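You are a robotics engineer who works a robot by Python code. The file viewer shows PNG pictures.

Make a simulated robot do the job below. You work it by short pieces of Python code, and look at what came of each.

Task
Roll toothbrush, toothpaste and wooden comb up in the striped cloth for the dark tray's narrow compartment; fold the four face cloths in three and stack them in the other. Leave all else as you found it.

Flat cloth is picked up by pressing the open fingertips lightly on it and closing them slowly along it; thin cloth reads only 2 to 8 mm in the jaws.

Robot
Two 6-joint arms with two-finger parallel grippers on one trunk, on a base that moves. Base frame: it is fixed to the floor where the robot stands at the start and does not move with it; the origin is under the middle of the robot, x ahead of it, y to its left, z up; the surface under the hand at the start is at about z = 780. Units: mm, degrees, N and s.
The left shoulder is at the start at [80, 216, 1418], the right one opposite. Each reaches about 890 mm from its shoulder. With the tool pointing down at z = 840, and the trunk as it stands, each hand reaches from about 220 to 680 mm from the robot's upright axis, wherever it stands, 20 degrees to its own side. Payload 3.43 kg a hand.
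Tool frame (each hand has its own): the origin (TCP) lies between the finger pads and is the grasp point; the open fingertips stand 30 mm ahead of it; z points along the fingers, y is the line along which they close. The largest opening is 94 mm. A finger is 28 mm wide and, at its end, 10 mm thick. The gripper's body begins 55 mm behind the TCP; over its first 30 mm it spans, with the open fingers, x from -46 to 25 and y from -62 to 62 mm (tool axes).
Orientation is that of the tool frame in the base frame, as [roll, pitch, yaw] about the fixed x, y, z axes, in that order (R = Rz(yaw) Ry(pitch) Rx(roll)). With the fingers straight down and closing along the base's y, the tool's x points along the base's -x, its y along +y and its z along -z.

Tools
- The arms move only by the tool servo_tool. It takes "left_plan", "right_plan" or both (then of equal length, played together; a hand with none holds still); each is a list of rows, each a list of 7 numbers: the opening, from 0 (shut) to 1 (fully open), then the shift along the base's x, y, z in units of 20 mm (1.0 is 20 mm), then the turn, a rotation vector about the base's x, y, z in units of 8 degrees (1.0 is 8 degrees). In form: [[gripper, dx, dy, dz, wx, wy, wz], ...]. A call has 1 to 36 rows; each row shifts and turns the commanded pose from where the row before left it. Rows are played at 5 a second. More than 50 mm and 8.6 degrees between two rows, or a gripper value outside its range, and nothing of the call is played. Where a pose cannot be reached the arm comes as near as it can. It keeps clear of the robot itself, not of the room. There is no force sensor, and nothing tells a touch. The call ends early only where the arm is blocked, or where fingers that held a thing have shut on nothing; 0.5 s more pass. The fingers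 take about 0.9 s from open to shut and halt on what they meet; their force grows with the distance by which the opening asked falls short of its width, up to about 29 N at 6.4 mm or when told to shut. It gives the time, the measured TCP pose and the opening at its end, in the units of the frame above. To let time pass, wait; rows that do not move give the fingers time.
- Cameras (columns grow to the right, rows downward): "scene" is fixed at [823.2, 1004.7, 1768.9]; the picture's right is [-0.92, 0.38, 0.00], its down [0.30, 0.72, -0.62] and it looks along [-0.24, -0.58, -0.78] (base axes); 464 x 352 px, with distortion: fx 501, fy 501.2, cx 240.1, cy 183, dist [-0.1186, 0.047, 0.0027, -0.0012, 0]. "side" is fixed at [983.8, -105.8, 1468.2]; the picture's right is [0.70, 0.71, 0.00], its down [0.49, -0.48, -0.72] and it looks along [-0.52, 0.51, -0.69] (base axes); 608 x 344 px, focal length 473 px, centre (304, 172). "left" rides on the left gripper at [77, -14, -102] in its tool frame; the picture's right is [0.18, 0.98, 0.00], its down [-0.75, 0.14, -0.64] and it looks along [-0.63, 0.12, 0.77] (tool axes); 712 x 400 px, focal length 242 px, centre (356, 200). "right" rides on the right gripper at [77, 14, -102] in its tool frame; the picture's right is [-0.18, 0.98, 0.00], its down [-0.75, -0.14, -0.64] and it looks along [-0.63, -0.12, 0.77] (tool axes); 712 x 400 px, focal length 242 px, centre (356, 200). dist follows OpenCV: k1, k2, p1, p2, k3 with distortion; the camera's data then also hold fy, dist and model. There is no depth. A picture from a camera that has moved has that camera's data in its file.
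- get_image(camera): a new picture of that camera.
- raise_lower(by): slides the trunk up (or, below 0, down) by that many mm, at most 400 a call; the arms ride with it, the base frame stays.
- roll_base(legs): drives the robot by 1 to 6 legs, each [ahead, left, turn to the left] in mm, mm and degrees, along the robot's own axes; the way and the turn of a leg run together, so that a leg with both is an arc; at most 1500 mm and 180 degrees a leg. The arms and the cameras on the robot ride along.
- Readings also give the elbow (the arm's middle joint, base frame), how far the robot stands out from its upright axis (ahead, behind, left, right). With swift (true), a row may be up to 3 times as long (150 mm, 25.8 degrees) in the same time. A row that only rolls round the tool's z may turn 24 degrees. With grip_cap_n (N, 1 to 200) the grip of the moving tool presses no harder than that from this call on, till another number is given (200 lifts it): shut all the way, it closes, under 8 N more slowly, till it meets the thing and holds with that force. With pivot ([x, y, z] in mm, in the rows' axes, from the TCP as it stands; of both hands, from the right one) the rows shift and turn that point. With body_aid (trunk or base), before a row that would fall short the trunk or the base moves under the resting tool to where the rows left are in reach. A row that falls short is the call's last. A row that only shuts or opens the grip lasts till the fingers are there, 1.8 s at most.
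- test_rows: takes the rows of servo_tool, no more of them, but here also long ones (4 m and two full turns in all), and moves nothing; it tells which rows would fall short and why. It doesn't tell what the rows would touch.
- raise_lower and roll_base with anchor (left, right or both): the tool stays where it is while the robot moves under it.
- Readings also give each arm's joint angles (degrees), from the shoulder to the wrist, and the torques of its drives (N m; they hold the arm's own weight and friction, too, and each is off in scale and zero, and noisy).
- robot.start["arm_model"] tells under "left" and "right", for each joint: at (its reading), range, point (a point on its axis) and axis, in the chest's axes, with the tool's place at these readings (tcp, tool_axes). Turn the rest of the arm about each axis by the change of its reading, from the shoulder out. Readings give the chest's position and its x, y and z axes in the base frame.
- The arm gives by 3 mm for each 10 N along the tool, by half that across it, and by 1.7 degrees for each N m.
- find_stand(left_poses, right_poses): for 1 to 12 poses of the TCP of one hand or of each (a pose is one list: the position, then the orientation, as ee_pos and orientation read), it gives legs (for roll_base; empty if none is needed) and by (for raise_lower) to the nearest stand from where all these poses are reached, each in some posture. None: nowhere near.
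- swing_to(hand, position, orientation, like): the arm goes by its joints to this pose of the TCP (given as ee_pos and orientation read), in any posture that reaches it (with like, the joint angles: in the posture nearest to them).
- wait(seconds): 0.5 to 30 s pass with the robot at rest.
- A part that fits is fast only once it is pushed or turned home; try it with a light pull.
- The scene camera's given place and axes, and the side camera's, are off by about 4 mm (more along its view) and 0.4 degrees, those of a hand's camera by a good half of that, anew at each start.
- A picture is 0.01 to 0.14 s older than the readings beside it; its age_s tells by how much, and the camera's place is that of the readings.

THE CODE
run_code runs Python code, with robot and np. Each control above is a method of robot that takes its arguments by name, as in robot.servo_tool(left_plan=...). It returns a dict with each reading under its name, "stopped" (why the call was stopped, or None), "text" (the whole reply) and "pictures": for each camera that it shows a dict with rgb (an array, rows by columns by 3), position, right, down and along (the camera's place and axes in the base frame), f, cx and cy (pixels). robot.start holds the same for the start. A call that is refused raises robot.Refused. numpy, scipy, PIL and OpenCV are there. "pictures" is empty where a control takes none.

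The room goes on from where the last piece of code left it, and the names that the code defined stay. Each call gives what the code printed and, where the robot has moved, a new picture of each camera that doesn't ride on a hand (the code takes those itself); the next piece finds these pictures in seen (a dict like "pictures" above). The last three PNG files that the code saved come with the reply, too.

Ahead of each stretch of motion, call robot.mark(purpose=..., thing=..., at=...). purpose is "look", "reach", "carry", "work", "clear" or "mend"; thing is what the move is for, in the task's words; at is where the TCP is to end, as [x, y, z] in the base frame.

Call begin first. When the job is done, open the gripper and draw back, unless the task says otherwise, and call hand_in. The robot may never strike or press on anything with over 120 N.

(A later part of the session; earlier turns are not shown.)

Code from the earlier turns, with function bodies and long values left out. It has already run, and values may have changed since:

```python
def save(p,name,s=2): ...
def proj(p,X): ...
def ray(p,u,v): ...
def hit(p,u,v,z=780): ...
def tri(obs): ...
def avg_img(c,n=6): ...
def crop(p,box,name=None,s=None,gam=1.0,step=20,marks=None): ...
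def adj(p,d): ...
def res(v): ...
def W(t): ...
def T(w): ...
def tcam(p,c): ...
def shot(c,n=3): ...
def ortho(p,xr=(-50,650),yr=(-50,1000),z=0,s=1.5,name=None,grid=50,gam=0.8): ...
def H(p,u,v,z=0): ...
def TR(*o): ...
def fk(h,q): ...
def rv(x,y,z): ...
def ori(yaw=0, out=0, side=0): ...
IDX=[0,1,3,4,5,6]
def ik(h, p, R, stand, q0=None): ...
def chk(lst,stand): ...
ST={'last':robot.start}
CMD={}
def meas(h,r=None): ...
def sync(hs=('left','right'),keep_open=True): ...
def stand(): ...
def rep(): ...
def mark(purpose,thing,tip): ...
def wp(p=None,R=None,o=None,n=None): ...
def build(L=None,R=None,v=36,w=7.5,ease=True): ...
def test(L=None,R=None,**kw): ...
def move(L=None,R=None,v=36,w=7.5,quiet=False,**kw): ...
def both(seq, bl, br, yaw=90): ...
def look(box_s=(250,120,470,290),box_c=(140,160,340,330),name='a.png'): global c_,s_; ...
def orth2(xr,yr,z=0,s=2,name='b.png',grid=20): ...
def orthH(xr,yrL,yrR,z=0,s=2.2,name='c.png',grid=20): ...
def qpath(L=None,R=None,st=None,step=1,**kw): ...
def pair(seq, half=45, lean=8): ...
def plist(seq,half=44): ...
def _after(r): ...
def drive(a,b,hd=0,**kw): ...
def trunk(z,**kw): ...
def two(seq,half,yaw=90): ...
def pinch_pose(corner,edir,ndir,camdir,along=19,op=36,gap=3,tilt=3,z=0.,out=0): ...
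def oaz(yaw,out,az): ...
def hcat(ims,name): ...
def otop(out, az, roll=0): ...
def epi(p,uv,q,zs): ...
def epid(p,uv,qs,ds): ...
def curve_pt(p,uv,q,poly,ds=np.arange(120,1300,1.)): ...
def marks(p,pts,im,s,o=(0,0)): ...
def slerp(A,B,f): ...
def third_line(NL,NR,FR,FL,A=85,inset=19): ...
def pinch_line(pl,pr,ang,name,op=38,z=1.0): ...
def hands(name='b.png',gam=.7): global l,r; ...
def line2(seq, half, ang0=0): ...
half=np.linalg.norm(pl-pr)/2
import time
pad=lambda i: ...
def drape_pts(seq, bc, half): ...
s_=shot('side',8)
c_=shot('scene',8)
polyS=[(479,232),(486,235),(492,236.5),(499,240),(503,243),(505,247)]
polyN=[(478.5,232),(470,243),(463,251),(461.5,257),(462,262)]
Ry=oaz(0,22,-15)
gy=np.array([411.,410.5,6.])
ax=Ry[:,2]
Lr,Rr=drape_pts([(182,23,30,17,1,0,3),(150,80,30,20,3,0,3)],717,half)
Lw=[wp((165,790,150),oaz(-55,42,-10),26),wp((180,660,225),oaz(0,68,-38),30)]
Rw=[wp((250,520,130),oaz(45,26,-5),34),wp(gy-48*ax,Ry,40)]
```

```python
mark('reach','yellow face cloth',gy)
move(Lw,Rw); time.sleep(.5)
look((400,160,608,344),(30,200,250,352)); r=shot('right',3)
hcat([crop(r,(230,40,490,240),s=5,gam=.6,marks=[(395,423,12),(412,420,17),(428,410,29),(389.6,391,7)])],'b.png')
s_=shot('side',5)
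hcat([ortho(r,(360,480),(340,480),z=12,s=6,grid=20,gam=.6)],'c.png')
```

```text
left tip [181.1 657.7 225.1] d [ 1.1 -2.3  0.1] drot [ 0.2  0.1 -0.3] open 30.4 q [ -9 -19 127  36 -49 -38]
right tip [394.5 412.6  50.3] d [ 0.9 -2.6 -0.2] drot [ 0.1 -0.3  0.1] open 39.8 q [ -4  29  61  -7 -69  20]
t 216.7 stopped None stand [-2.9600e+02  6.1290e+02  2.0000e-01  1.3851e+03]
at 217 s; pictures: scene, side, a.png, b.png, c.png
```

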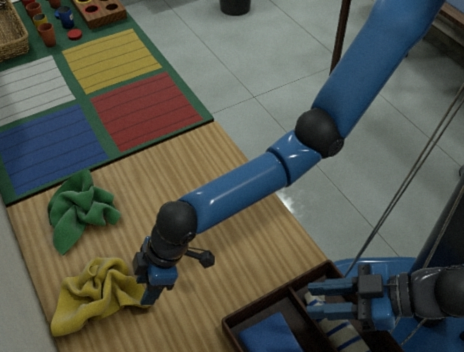

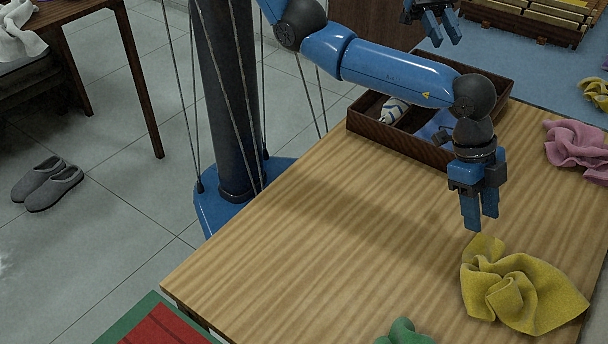

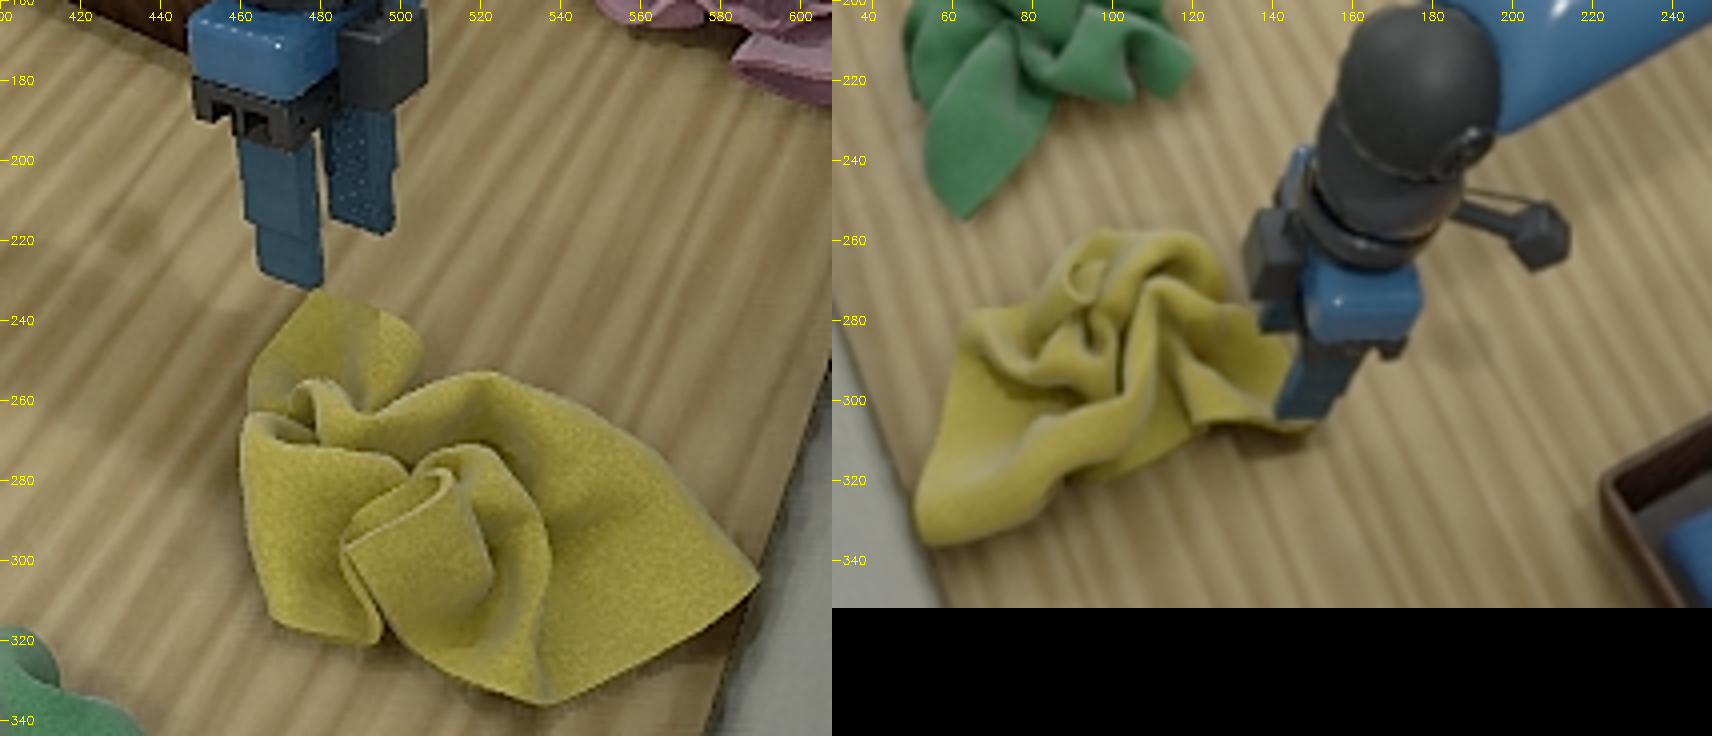

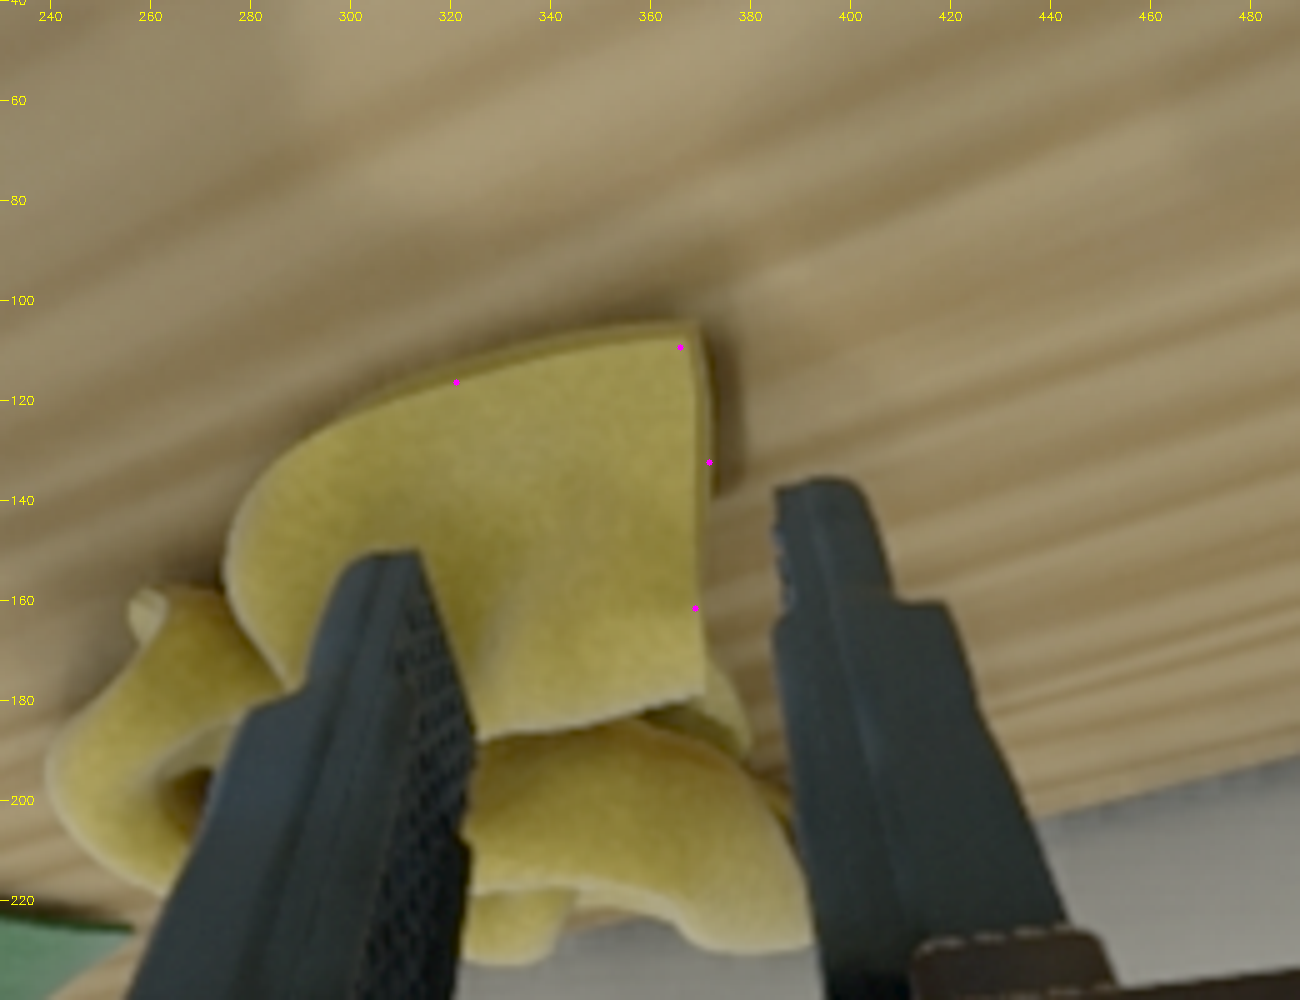

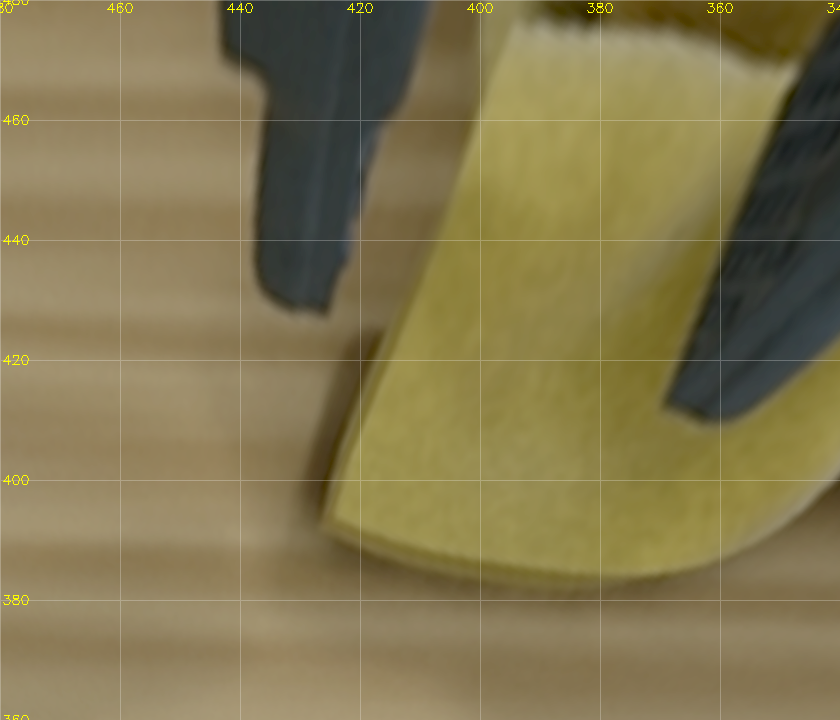

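```python
for h in CMD: CMD[h][0]=CMD[h][0]+np.array([1.2,-2.4,0])
gy=np.array([408.,411.5,5.8])
nn=rv(0,0,-15)@np.array([0,1.,0])
move(None,[wp(gy-14*ax,o=38,n=2),wp(gy,n=2)],quiet=True)
move(None,[wp(gy+3*nn+[0,0,.4],o=0,n=6),wp(n=2)]); time.sleep(.5)
look((400,160,608,344),(30,200,250,352)); r=shot('right',3)
hcat([crop(r,(230,80,490,260),s=5,gam=.6)],'b.png')
```

```text
left tip [181.1 657.7 225.1] d [-0.1  0.1  0.1] drot [ 0.2  0.1 -0.4] open 30.4 q [ -9 -19 127  36 -50 -38]
right tip [409.  414.6   6.5] d [0.3 0.2 0.3] drot [ 0.3 -0.1  0.1] open 2.7 q [ -4  35  43  -8 -57  22]
t 221.0 stopped None stand [-2.9600e+02  6.1280e+02  2.0000e-01  1.3851e+03]
at 221 s; pictures: scene, side, a.png, b.png
```

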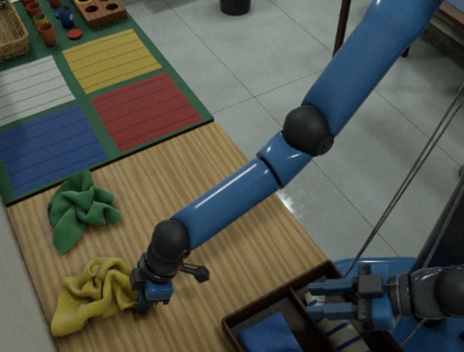

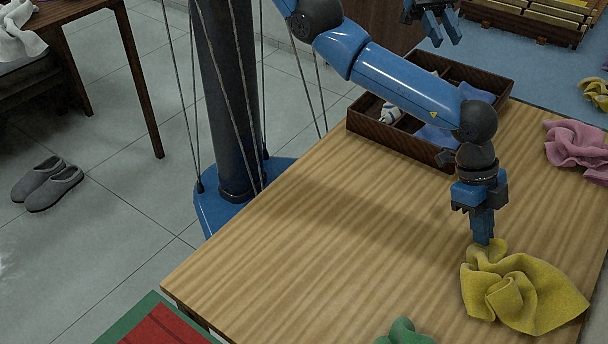

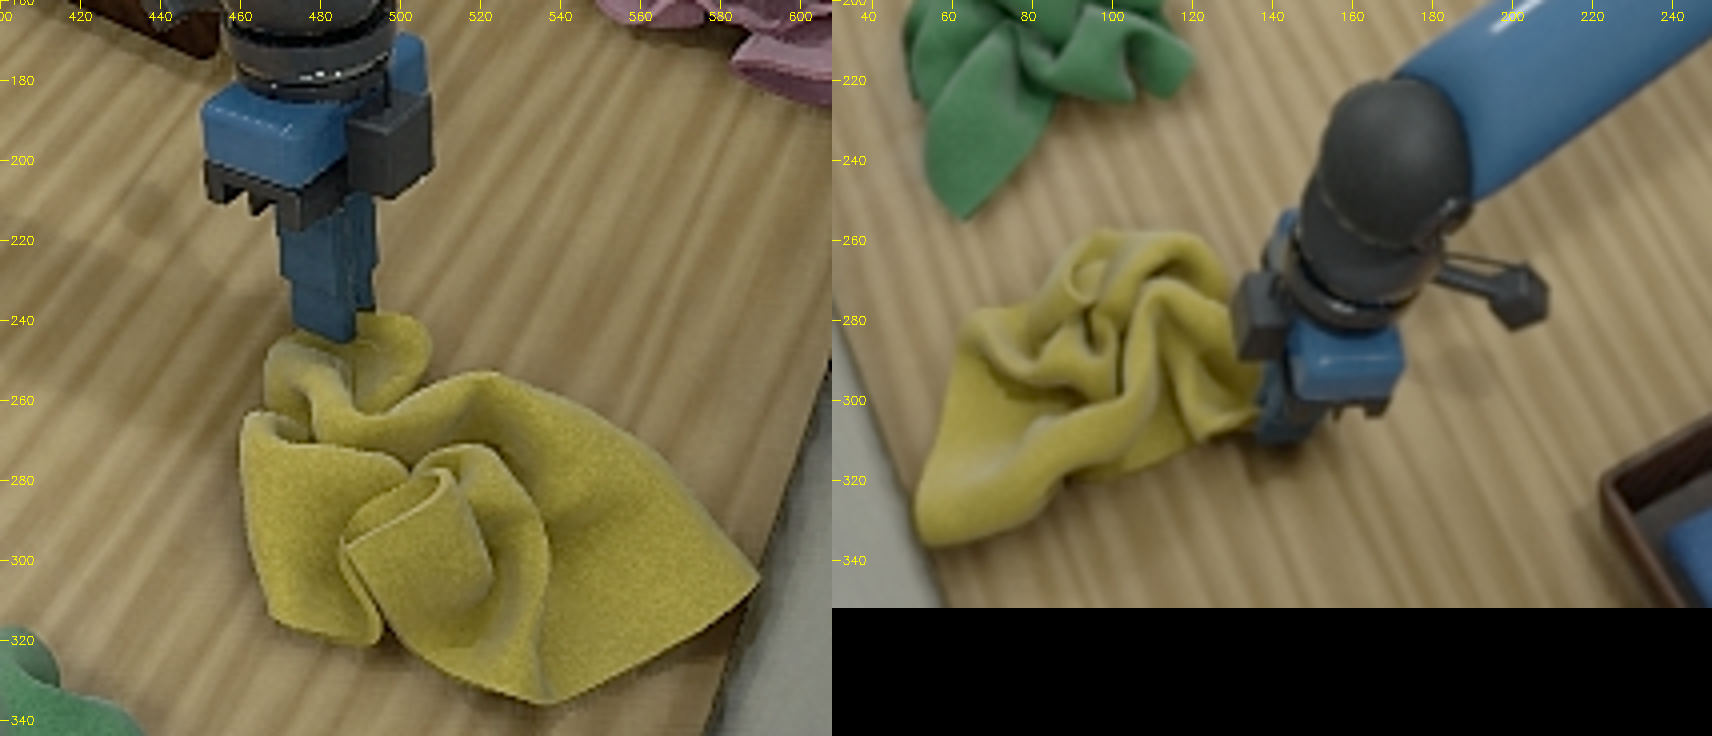

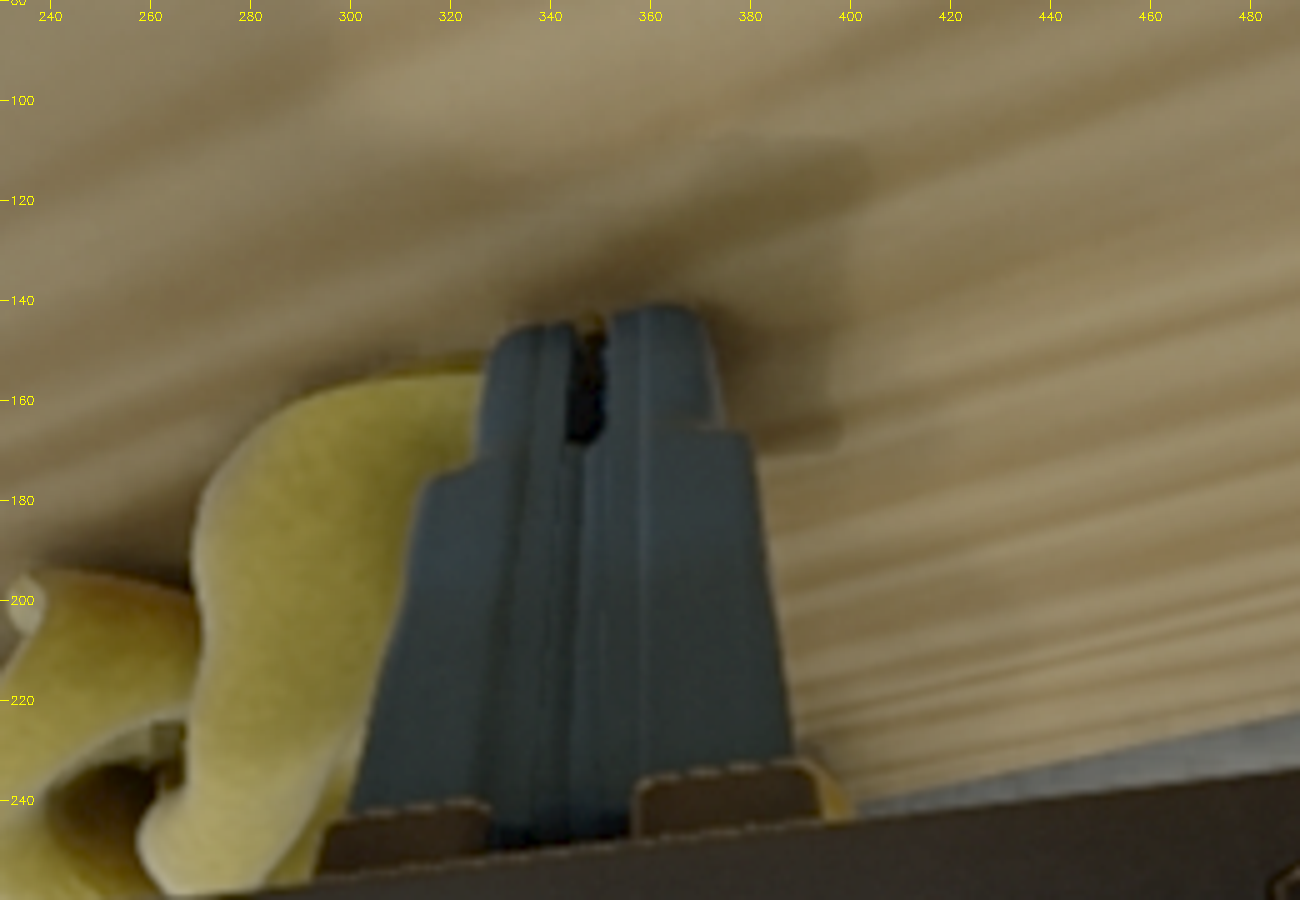

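```python
Rw=[wp((402,412,70),oaz(10,24,-12)),wp((380,405,200),oaz(45,36,-6)),wp((335,400,330),oaz(80,48,0)),wp((290,400,430),oaz(105,57,0))]
t=test(None,Rw); qpath(None,Rw); assert 'every row' in t
mark('carry','yellow face cloth',(290,400,430))
move(None,Rw); time.sleep(3)
look((330,0,500,230),(130,120,300,352)); hands(gam=.65)
```

```text
rows 18
every row is in reach
right maxerr 0.0 at 2 qmin [  -4   17   55   -8 -101 -105] qmax [  0  31 139   0 -65  14]
left tip [180.8 657.3 225.3] d [-0.4 -0.3  0.3] drot [ 0.2  0.1 -0.4] open 30.4 q [ -9 -19 127  36 -50 -38]
right tip [289.9 400.3 429.8] d [-0.1  0.3 -0.2] drot [0.1 0.4 0.1] open 2.7 q [   0   20  139    0 -102 -105]
t 225.1 stopped None stand [-2.959e+02  6.127e+02  2.000e-01  1.385e+03]
at 230 s; pictures: scene, side, a.png, b.png
```

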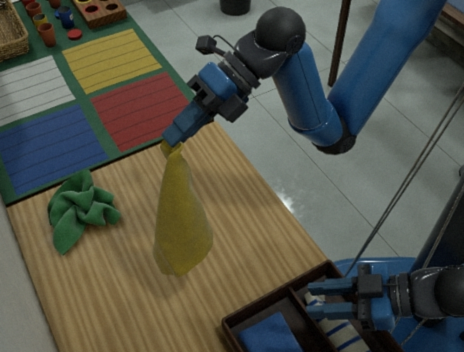

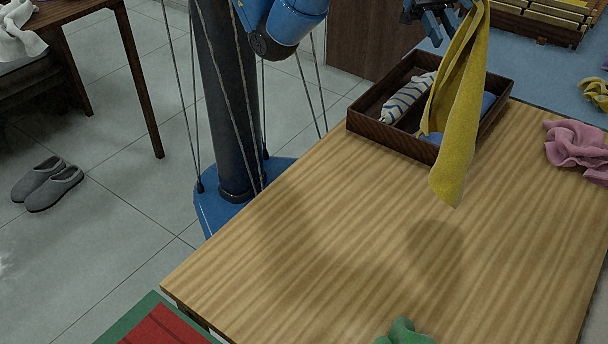

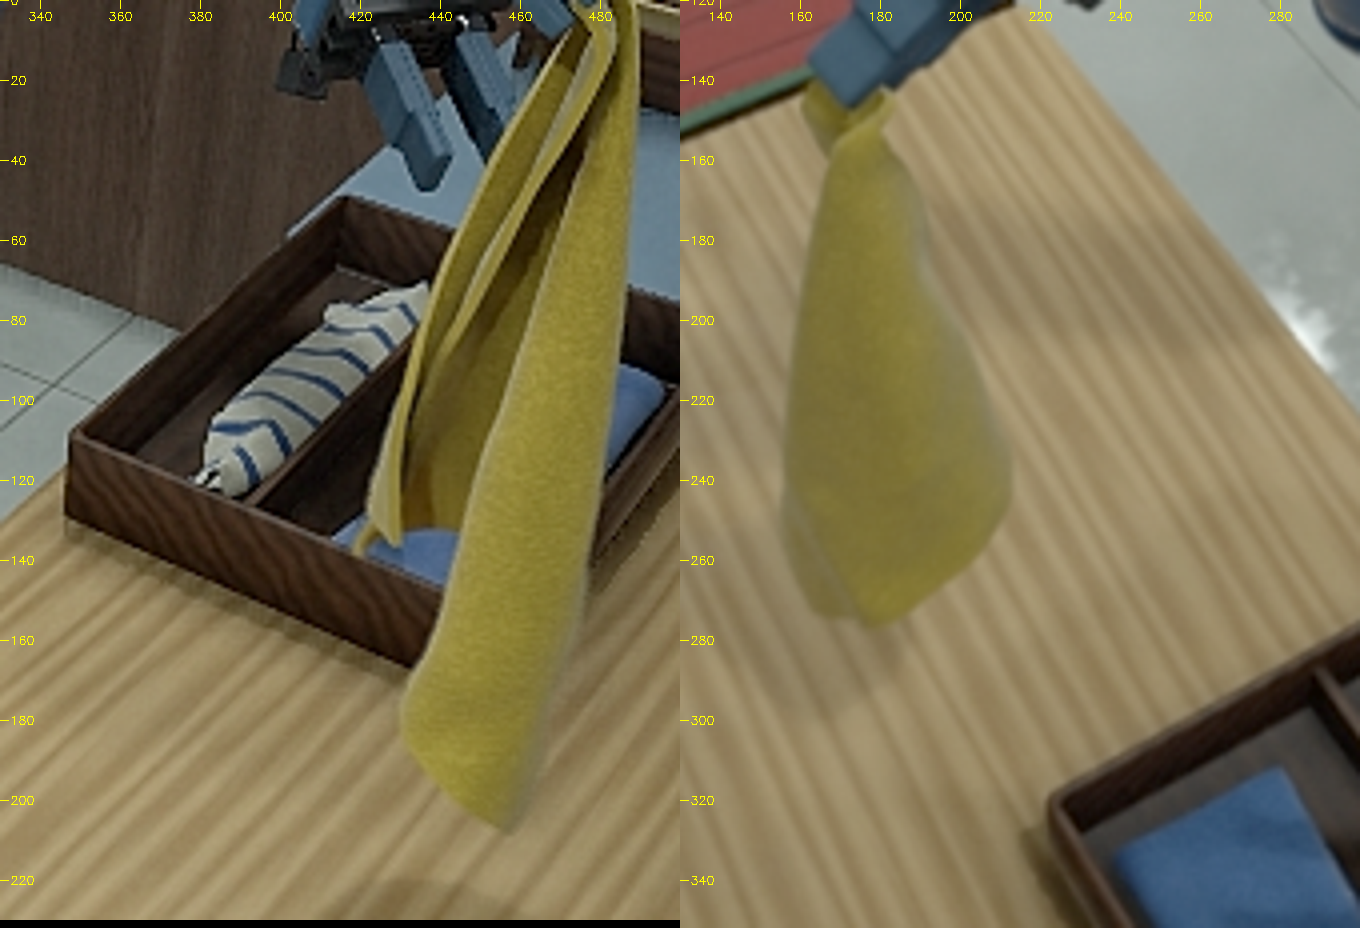

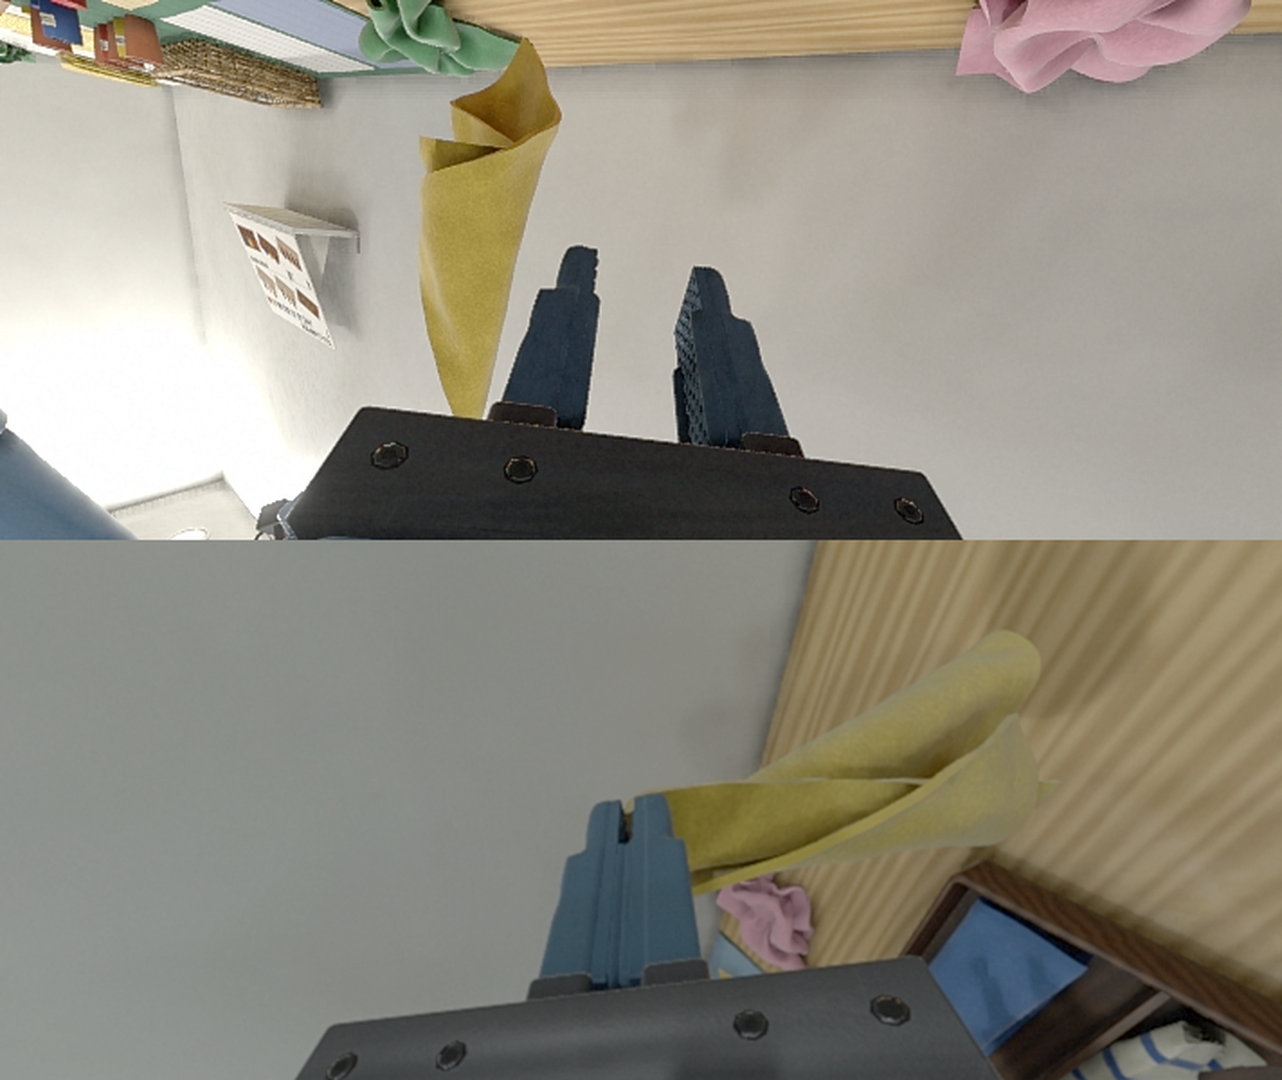

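```python
l=shot('left',4);r=shot('right',4);s_=shot('side',8);c_=shot('scene',6)
hcat([crop(s_,(405,60,485,160),s=9,gam=.8,step=10),crop(l,(220,10,325,130),s=7,gam=.8,step=10)],'a.png')
hcat([crop(r,(460,40,610,190),s=7,gam=.8,step=10),crop(c_,(150,200,220,285),s=10,gam=.7,step=10)],'b.png')
```

```text
at 230 s; pictures: a.png, b.png
```

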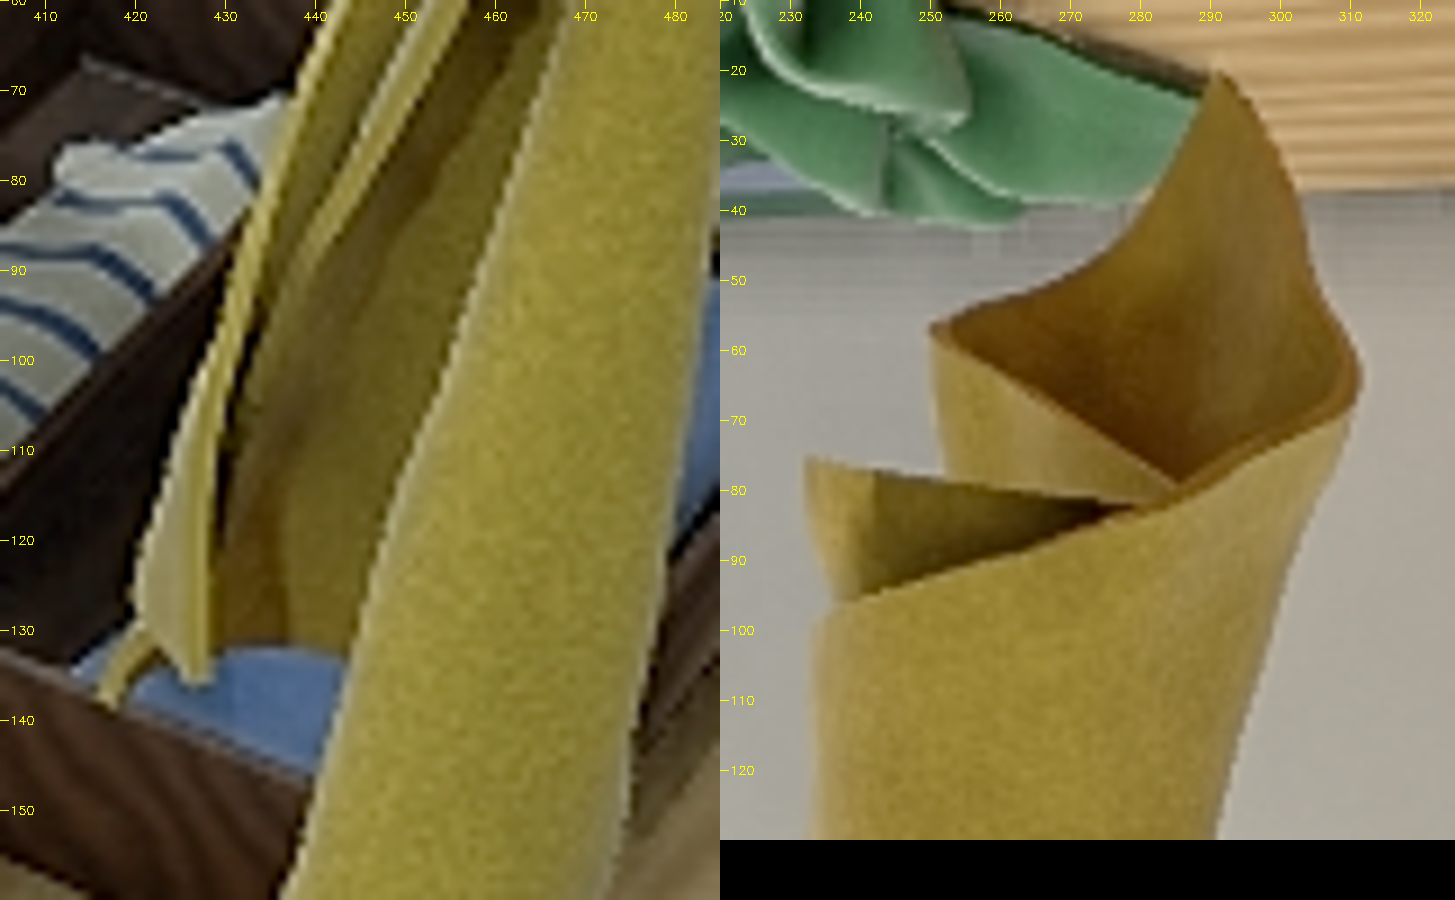

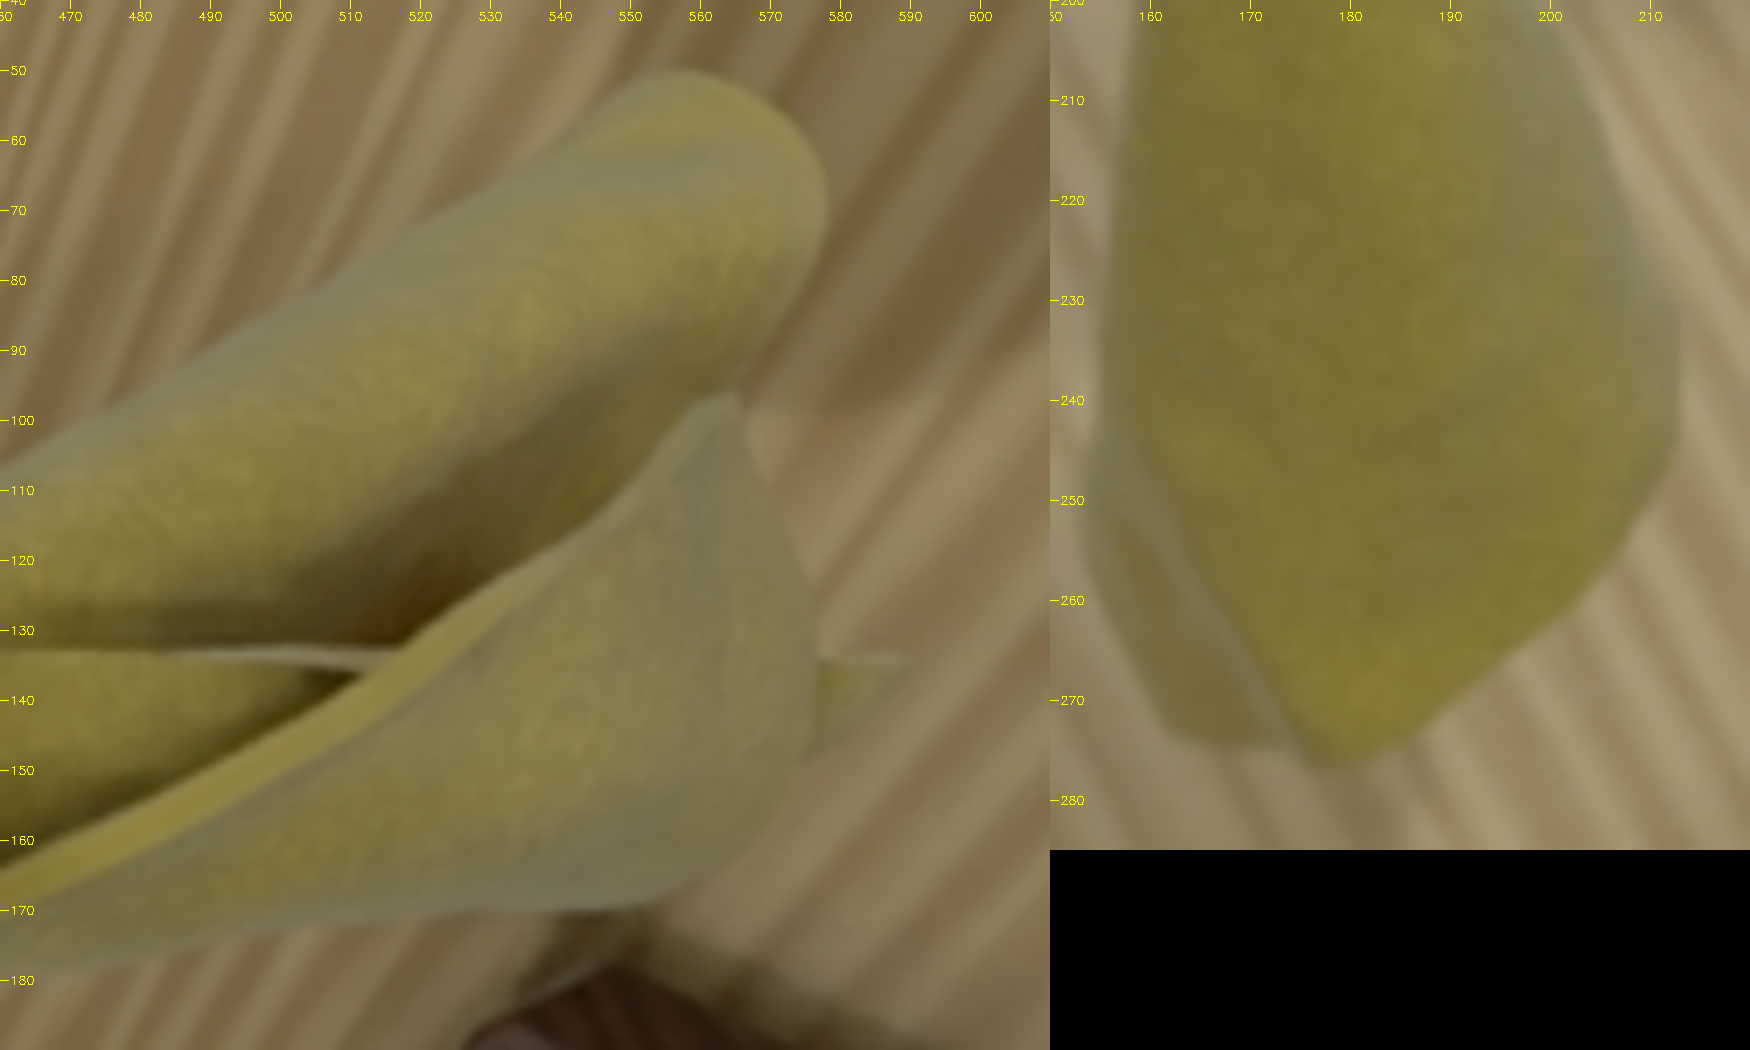

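```python
print('X',TR((r,565,97),(s_,427,136)))
print('Y',TR((r,590,134),(s_,417,138.5),(l,232.5,75.5)))
print('bottom',TR((l,291,20),(c_,178,276.5)))
X_=TR((r,565,97),(s_,427,136))[0]; print(proj(l,X_))
# hem of outer layer from l against r
polyR=[(565,97),(569,112),(575,124),(577,138),(574,152),(565,163),(553,169)]
for uv in [(233,99),(245,94),(260,89),(275,84.5),(290,78),(305,71),(311,64)]: print('outer',uv,curve_pt(l,uv,r,polyR),curve_pt(l,uv,c_,[(213,232),(213,245),(207,255),(200,263),(188,272),(178,277)]))
polyS=[(417,138.5),(420,134),(425,132),(436,131.5),(444,133)]
for uv in [(232.5,75.5),(242,77),(255,79),(270,81),(278,82)]: print('inner',uv,curve_pt(l,uv,s_,polyS))
# vertical edge of X
polyS2=[(427,136),(428,120),(429,105),(433,88),(439,70),(443,60)]
for uv in [(558,99),(548,112),(535,120),(518,133),(490,151),(462,166)]: print('edgeX',uv,curve_pt(r,uv,s_,polyS2))
```

```text
X (array([271.8, 378.6, 209.3]), array([0.5, 0.5]))
Y (array([244.3, 409.6, 171.8]), array([1.7, 1.6, 2. ]))
bottom (array([321.2, 422.8,  80.4]), array([3.9, 3.9]))
[239.8075897  106.84006433]
outer (233, 99) (array([243.3, 409.6, 200.5]), np.float64(4.5)) (array([231.8, 429.5, 200.7]), np.float64(7.7))
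outer (245, 94) (array([275. , 385.7, 190.3]), np.float64(0.1)) (array([243. , 436.5, 192.3]), np.float64(0.1))
outer (260, 89) (array([251.8, 453.6, 183.5]), np.float64(0.4)) (array([252.4, 452.8, 183.5]), np.float64(0.1))
outer (275, 84.5) (array([264. , 465.8, 175. ]), np.float64(13.5)) (array([267.6, 461. , 174.5]), np.float64(0.1))
outer (290, 78) (array([274.6, 479.6, 164.5]), np.float64(24.2)) (array([287.5, 464.5, 162.2]), np.float64(0.2))
outer (305, 71) (array([284.9, 493.5, 153.5]), np.float64(33.3)) (array([314.1, 462.6, 147.2]), np.float64(0.2))
outer (311, 64) (array([288.4, 498.9, 144.7]), np.float64(34.4)) (array([330.5, 456. , 134.2]), np.float64(0.0))
inner (232.5, 75.5) (array([244.2, 405.8, 172.1]), np.float64(1.3))
inner (242, 77) (array([245.9, 424.3, 172.6]), np.float64(0.1))
inner (255, 79) (array([255.3, 437.5, 172.2]), np.float64(0.1))
inner (270, 81) (array([269.2, 448.7, 170.8]), np.float64(0.1))
inner (278, 82) (array([277.5, 454. , 169.8]), np.float64(1.2))
edgeX (558, 99) (array([268.3, 376.6, 236.2]), np.float64(0.0))
edgeX (548, 112) (array([262.4, 382.5, 260.3]), np.float64(0.0))
edgeX (535, 120) (array([261.1, 385.4, 281.3]), np.float64(0.0))
edgeX (518, 133) (array([260.3, 392.1, 301.9]), np.float64(0.1))
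edgeX (490, 151) (array([261.1, 400.9, 331. ]), np.float64(0.0))
edgeX (462, 166) (array([271.3, 416.6, 341.4]), np.float64(14.1))
at 230 s; pictures: none, as the robot has not moved
```

```python
st=stand()
lst=[]
for p in [(330,420,375),(360,430,375),(340,360,375)]:
    for out,az in [(45,-60),(45,-75),(45,-90),(35,-75),(35,-100)]:
        Rr=otop(out,az); q,e,el=ik('right',np.array(p)-30*Rr[:,2],Rr,st,ST['last']['right_joint angles'])
        print(p,out,az,round(e,1),np.round(q[IDX]).astype(int))
for p in [(300,420,160),(320,450,160),(300,380,160)]:
    for out,az in [(70,-20),(70,0),(70,20),(60,35)]:
        Rr=oaz(0,out,az); q,e,el=ik('left',np.array(p)-30*Rr[:,2],Rr,st,ST['last']['left_joint angles'])
        print('L',p,out,az,round(e,1),np.round(q[IDX]).astype(int))
```

```text
(330, 420, 375) 45 -60 1.1 [ -20   37  100  -50 -115 -131]
(330, 420, 375) 45 -75 22.1 [ -20   40   90  -56 -115 -119]
(330, 420, 375) 45 -90 47.2 [ -20   43   80  -59 -115 -105]
(330, 420, 375) 35 -75 42.0 [ -18   40   93  -47 -115 -117]
(330, 420, 375) 35 -100 75.3 [ -17   46   77  -49 -115  -94]
(360, 430, 375) 45 -60 0.0 [ -20   41   92  -49 -113 -128]
(360, 430, 375) 45 -75 11.9 [ -20   45   81  -54 -115 -115]
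(360, 430, 375) 45 -90 35.3 [ -19   51   67  -55 -115  -99]
(360, 430, 375) 35 -75 30.3 [ -17   46   82  -45 -115 -114]
(360, 430, 375) 35 -100 43.8 [ -15   80   13  -33 -115  -71]
(340, 360, 375) 45 -60 0.0 [ -13   36  102  -47 -112 -136]
(340, 360, 375) 45 -75 9.1 [ -14   40   91  -53 -115 -123]
(340, 360, 375) 45 -90 32.4 [ -13   44   81  -57 -115 -110]
(340, 360, 375) 35 -75 30.6 [ -11   41   93  -45 -115 -122]
(340, 360, 375) 35 -100 61.8 [ -10   47   77  -48 -115  -98]
L (300, 420, 160) 70 -20 0.0 [-47  16  76 -49 -34  54]
L (300, 420, 160) 70 0 0.0 [-54  25  62 -68 -55  79]
L (300, 420, 160) 70 20 0.0 [-58  46  24 -74 -72 105]
L (300, 420, 160) 60 35 19.2 [-56  57  12 -61 -77 109]
L (320, 450, 160) 70 -20 0.0 [-43  15  78 -44 -32  47]
L (320, 450, 160) 70 0 0.0 [-50  23  65 -66 -52  76]
L (320, 450, 160) 70 20 0.0 [-54  40  37 -73 -71  98]
L (320, 450, 160) 60 35 11.1 [-53  56  12 -62 -76 108]
L (300, 380, 160) 70 -20 0.0 [-51  22  68 -55 -35  61]
L (300, 380, 160) 70 0 0.0 [-57  33  49 -71 -56  86]
L (300, 380, 160) 70 20 18.3 [-59  53  12 105  69 -70]
L (300, 380, 160) 60 35 40.5 [-58  58  12 -60 -74 108]
at 230 s; pictures: none, as the robot has not moved
```

```python
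Rw=[wp((310,415,412),oaz(78,53,-28),n=7),wp((330,425,395),oaz(48,50,-55),n=7)]
t=test(None,Rw); qpath(None,Rw); assert 'every row' in t
mark('work','yellow face cloth',(330,425,395))
move(None,Rw); time.sleep(3.5)
l=shot('left',4);r=shot('right',4)
look((390,0,560,240),(100,140,270,352)); hands(gam=.65)
```

```text
rows 14
every row is in reach
right maxerr 0.0 at 10 qmin [ -21   20  104  -53 -112  -98] qmax [  -3   35  138   -6 -100   -5]
left tip [181.4 657.5 225. ] d [ 0.2 -0.1 -0. ] drot [ 0.2  0.1 -0.3] open 30.4 q [ -9 -19 127  36 -49 -38]
right tip [330.4 424.6 393.9] d [ 0.4 -0.4 -1.1] drot [-0.1 -0.1 -0. ] open 2.7 q [ -21   35  104  -53 -112   -5]
t 233.2 stopped None stand [-2.950e+02  6.129e+02  2.000e-01  1.385e+03]
at 237 s; pictures: scene, side, a.png, b.png
```

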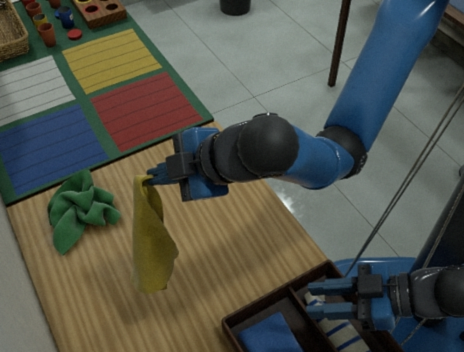

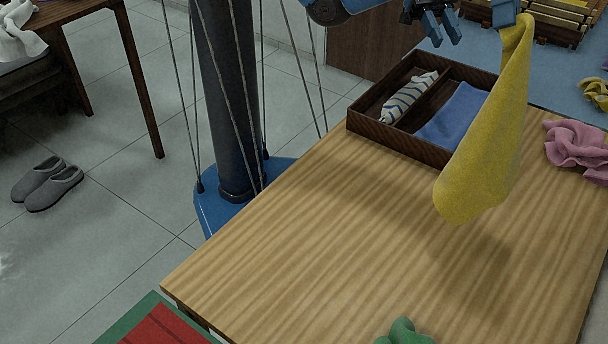

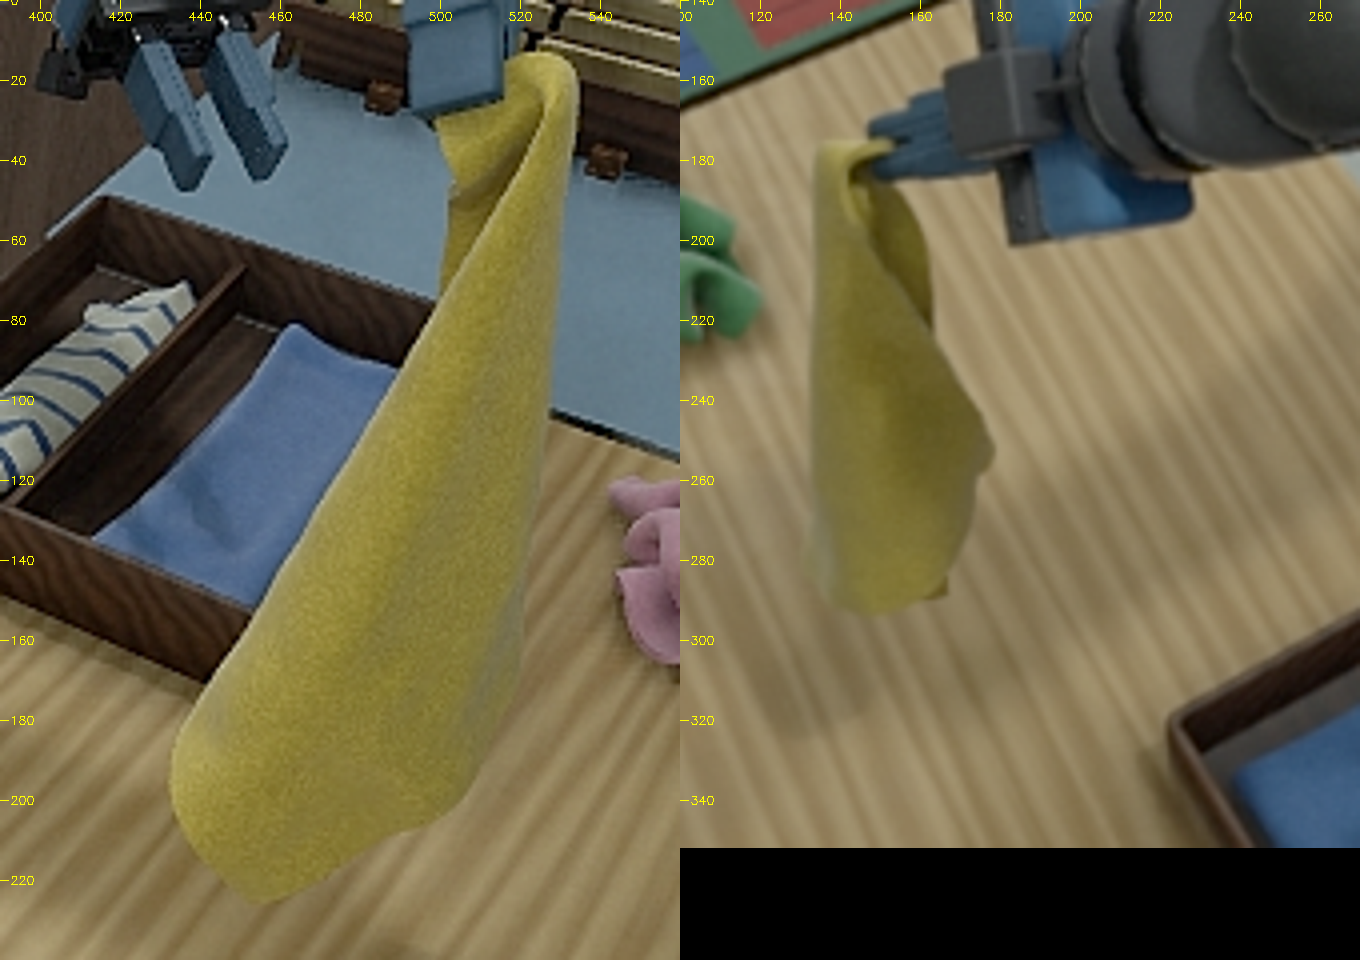

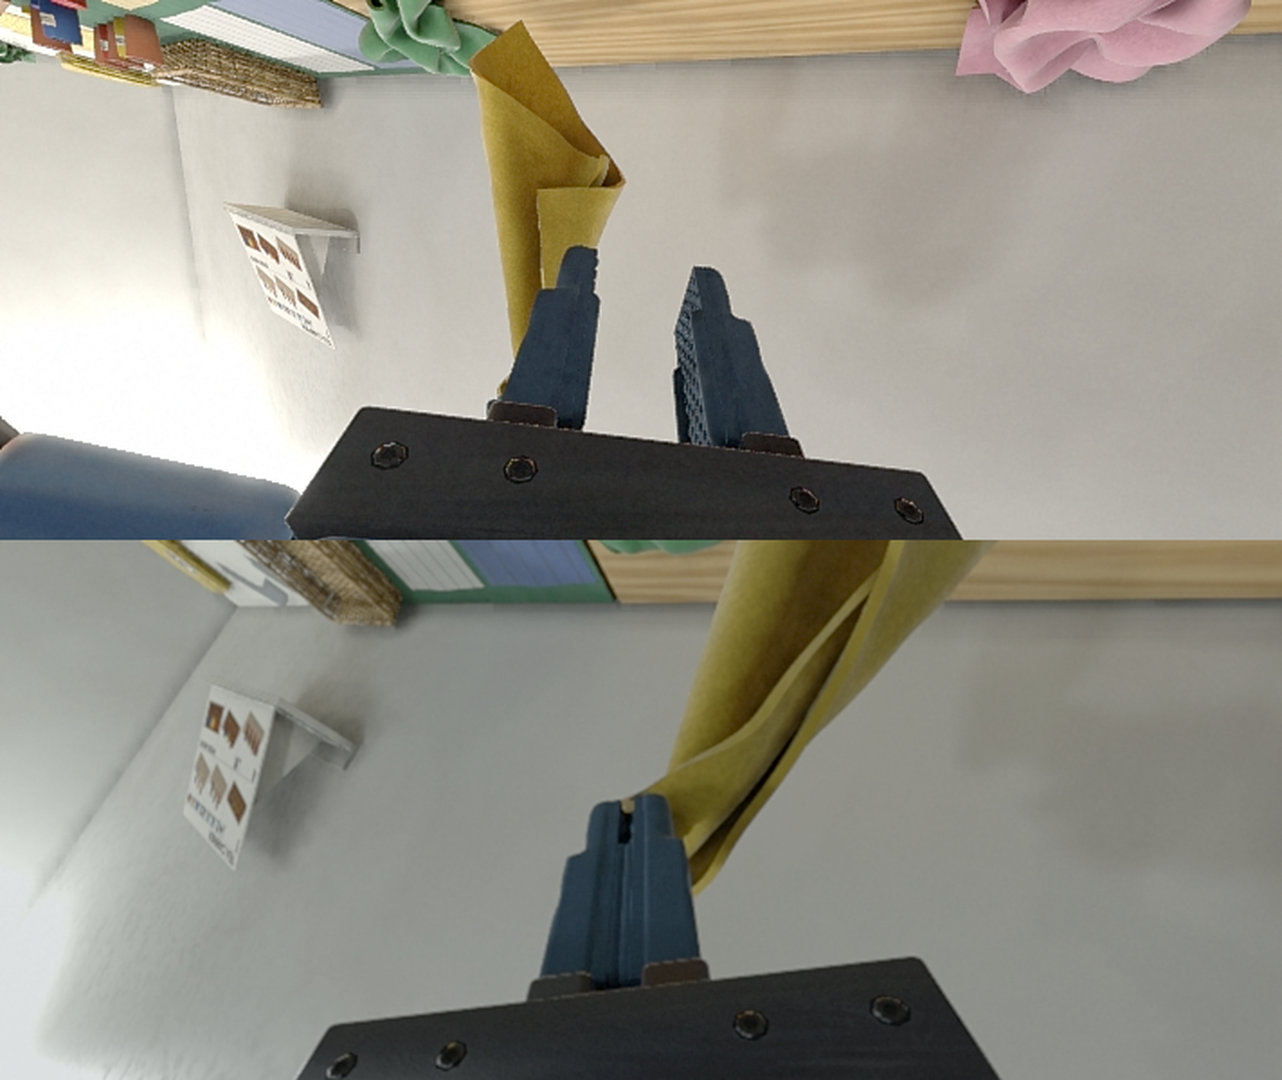

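```python
l=shot('left',4);r=shot('right',4);c_=shot('scene',8)
hcat([crop(l,(250,5,360,170),s=6,gam=.8,step=10),crop(c_,(125,190,195,300),s=9,gam=.6,step=10)],'a.png')
hcat([crop(r,(330,0,570,200),s=5,gam=.7)],'b.png')
```

```text
at 237 s; pictures: a.png, b.png
```

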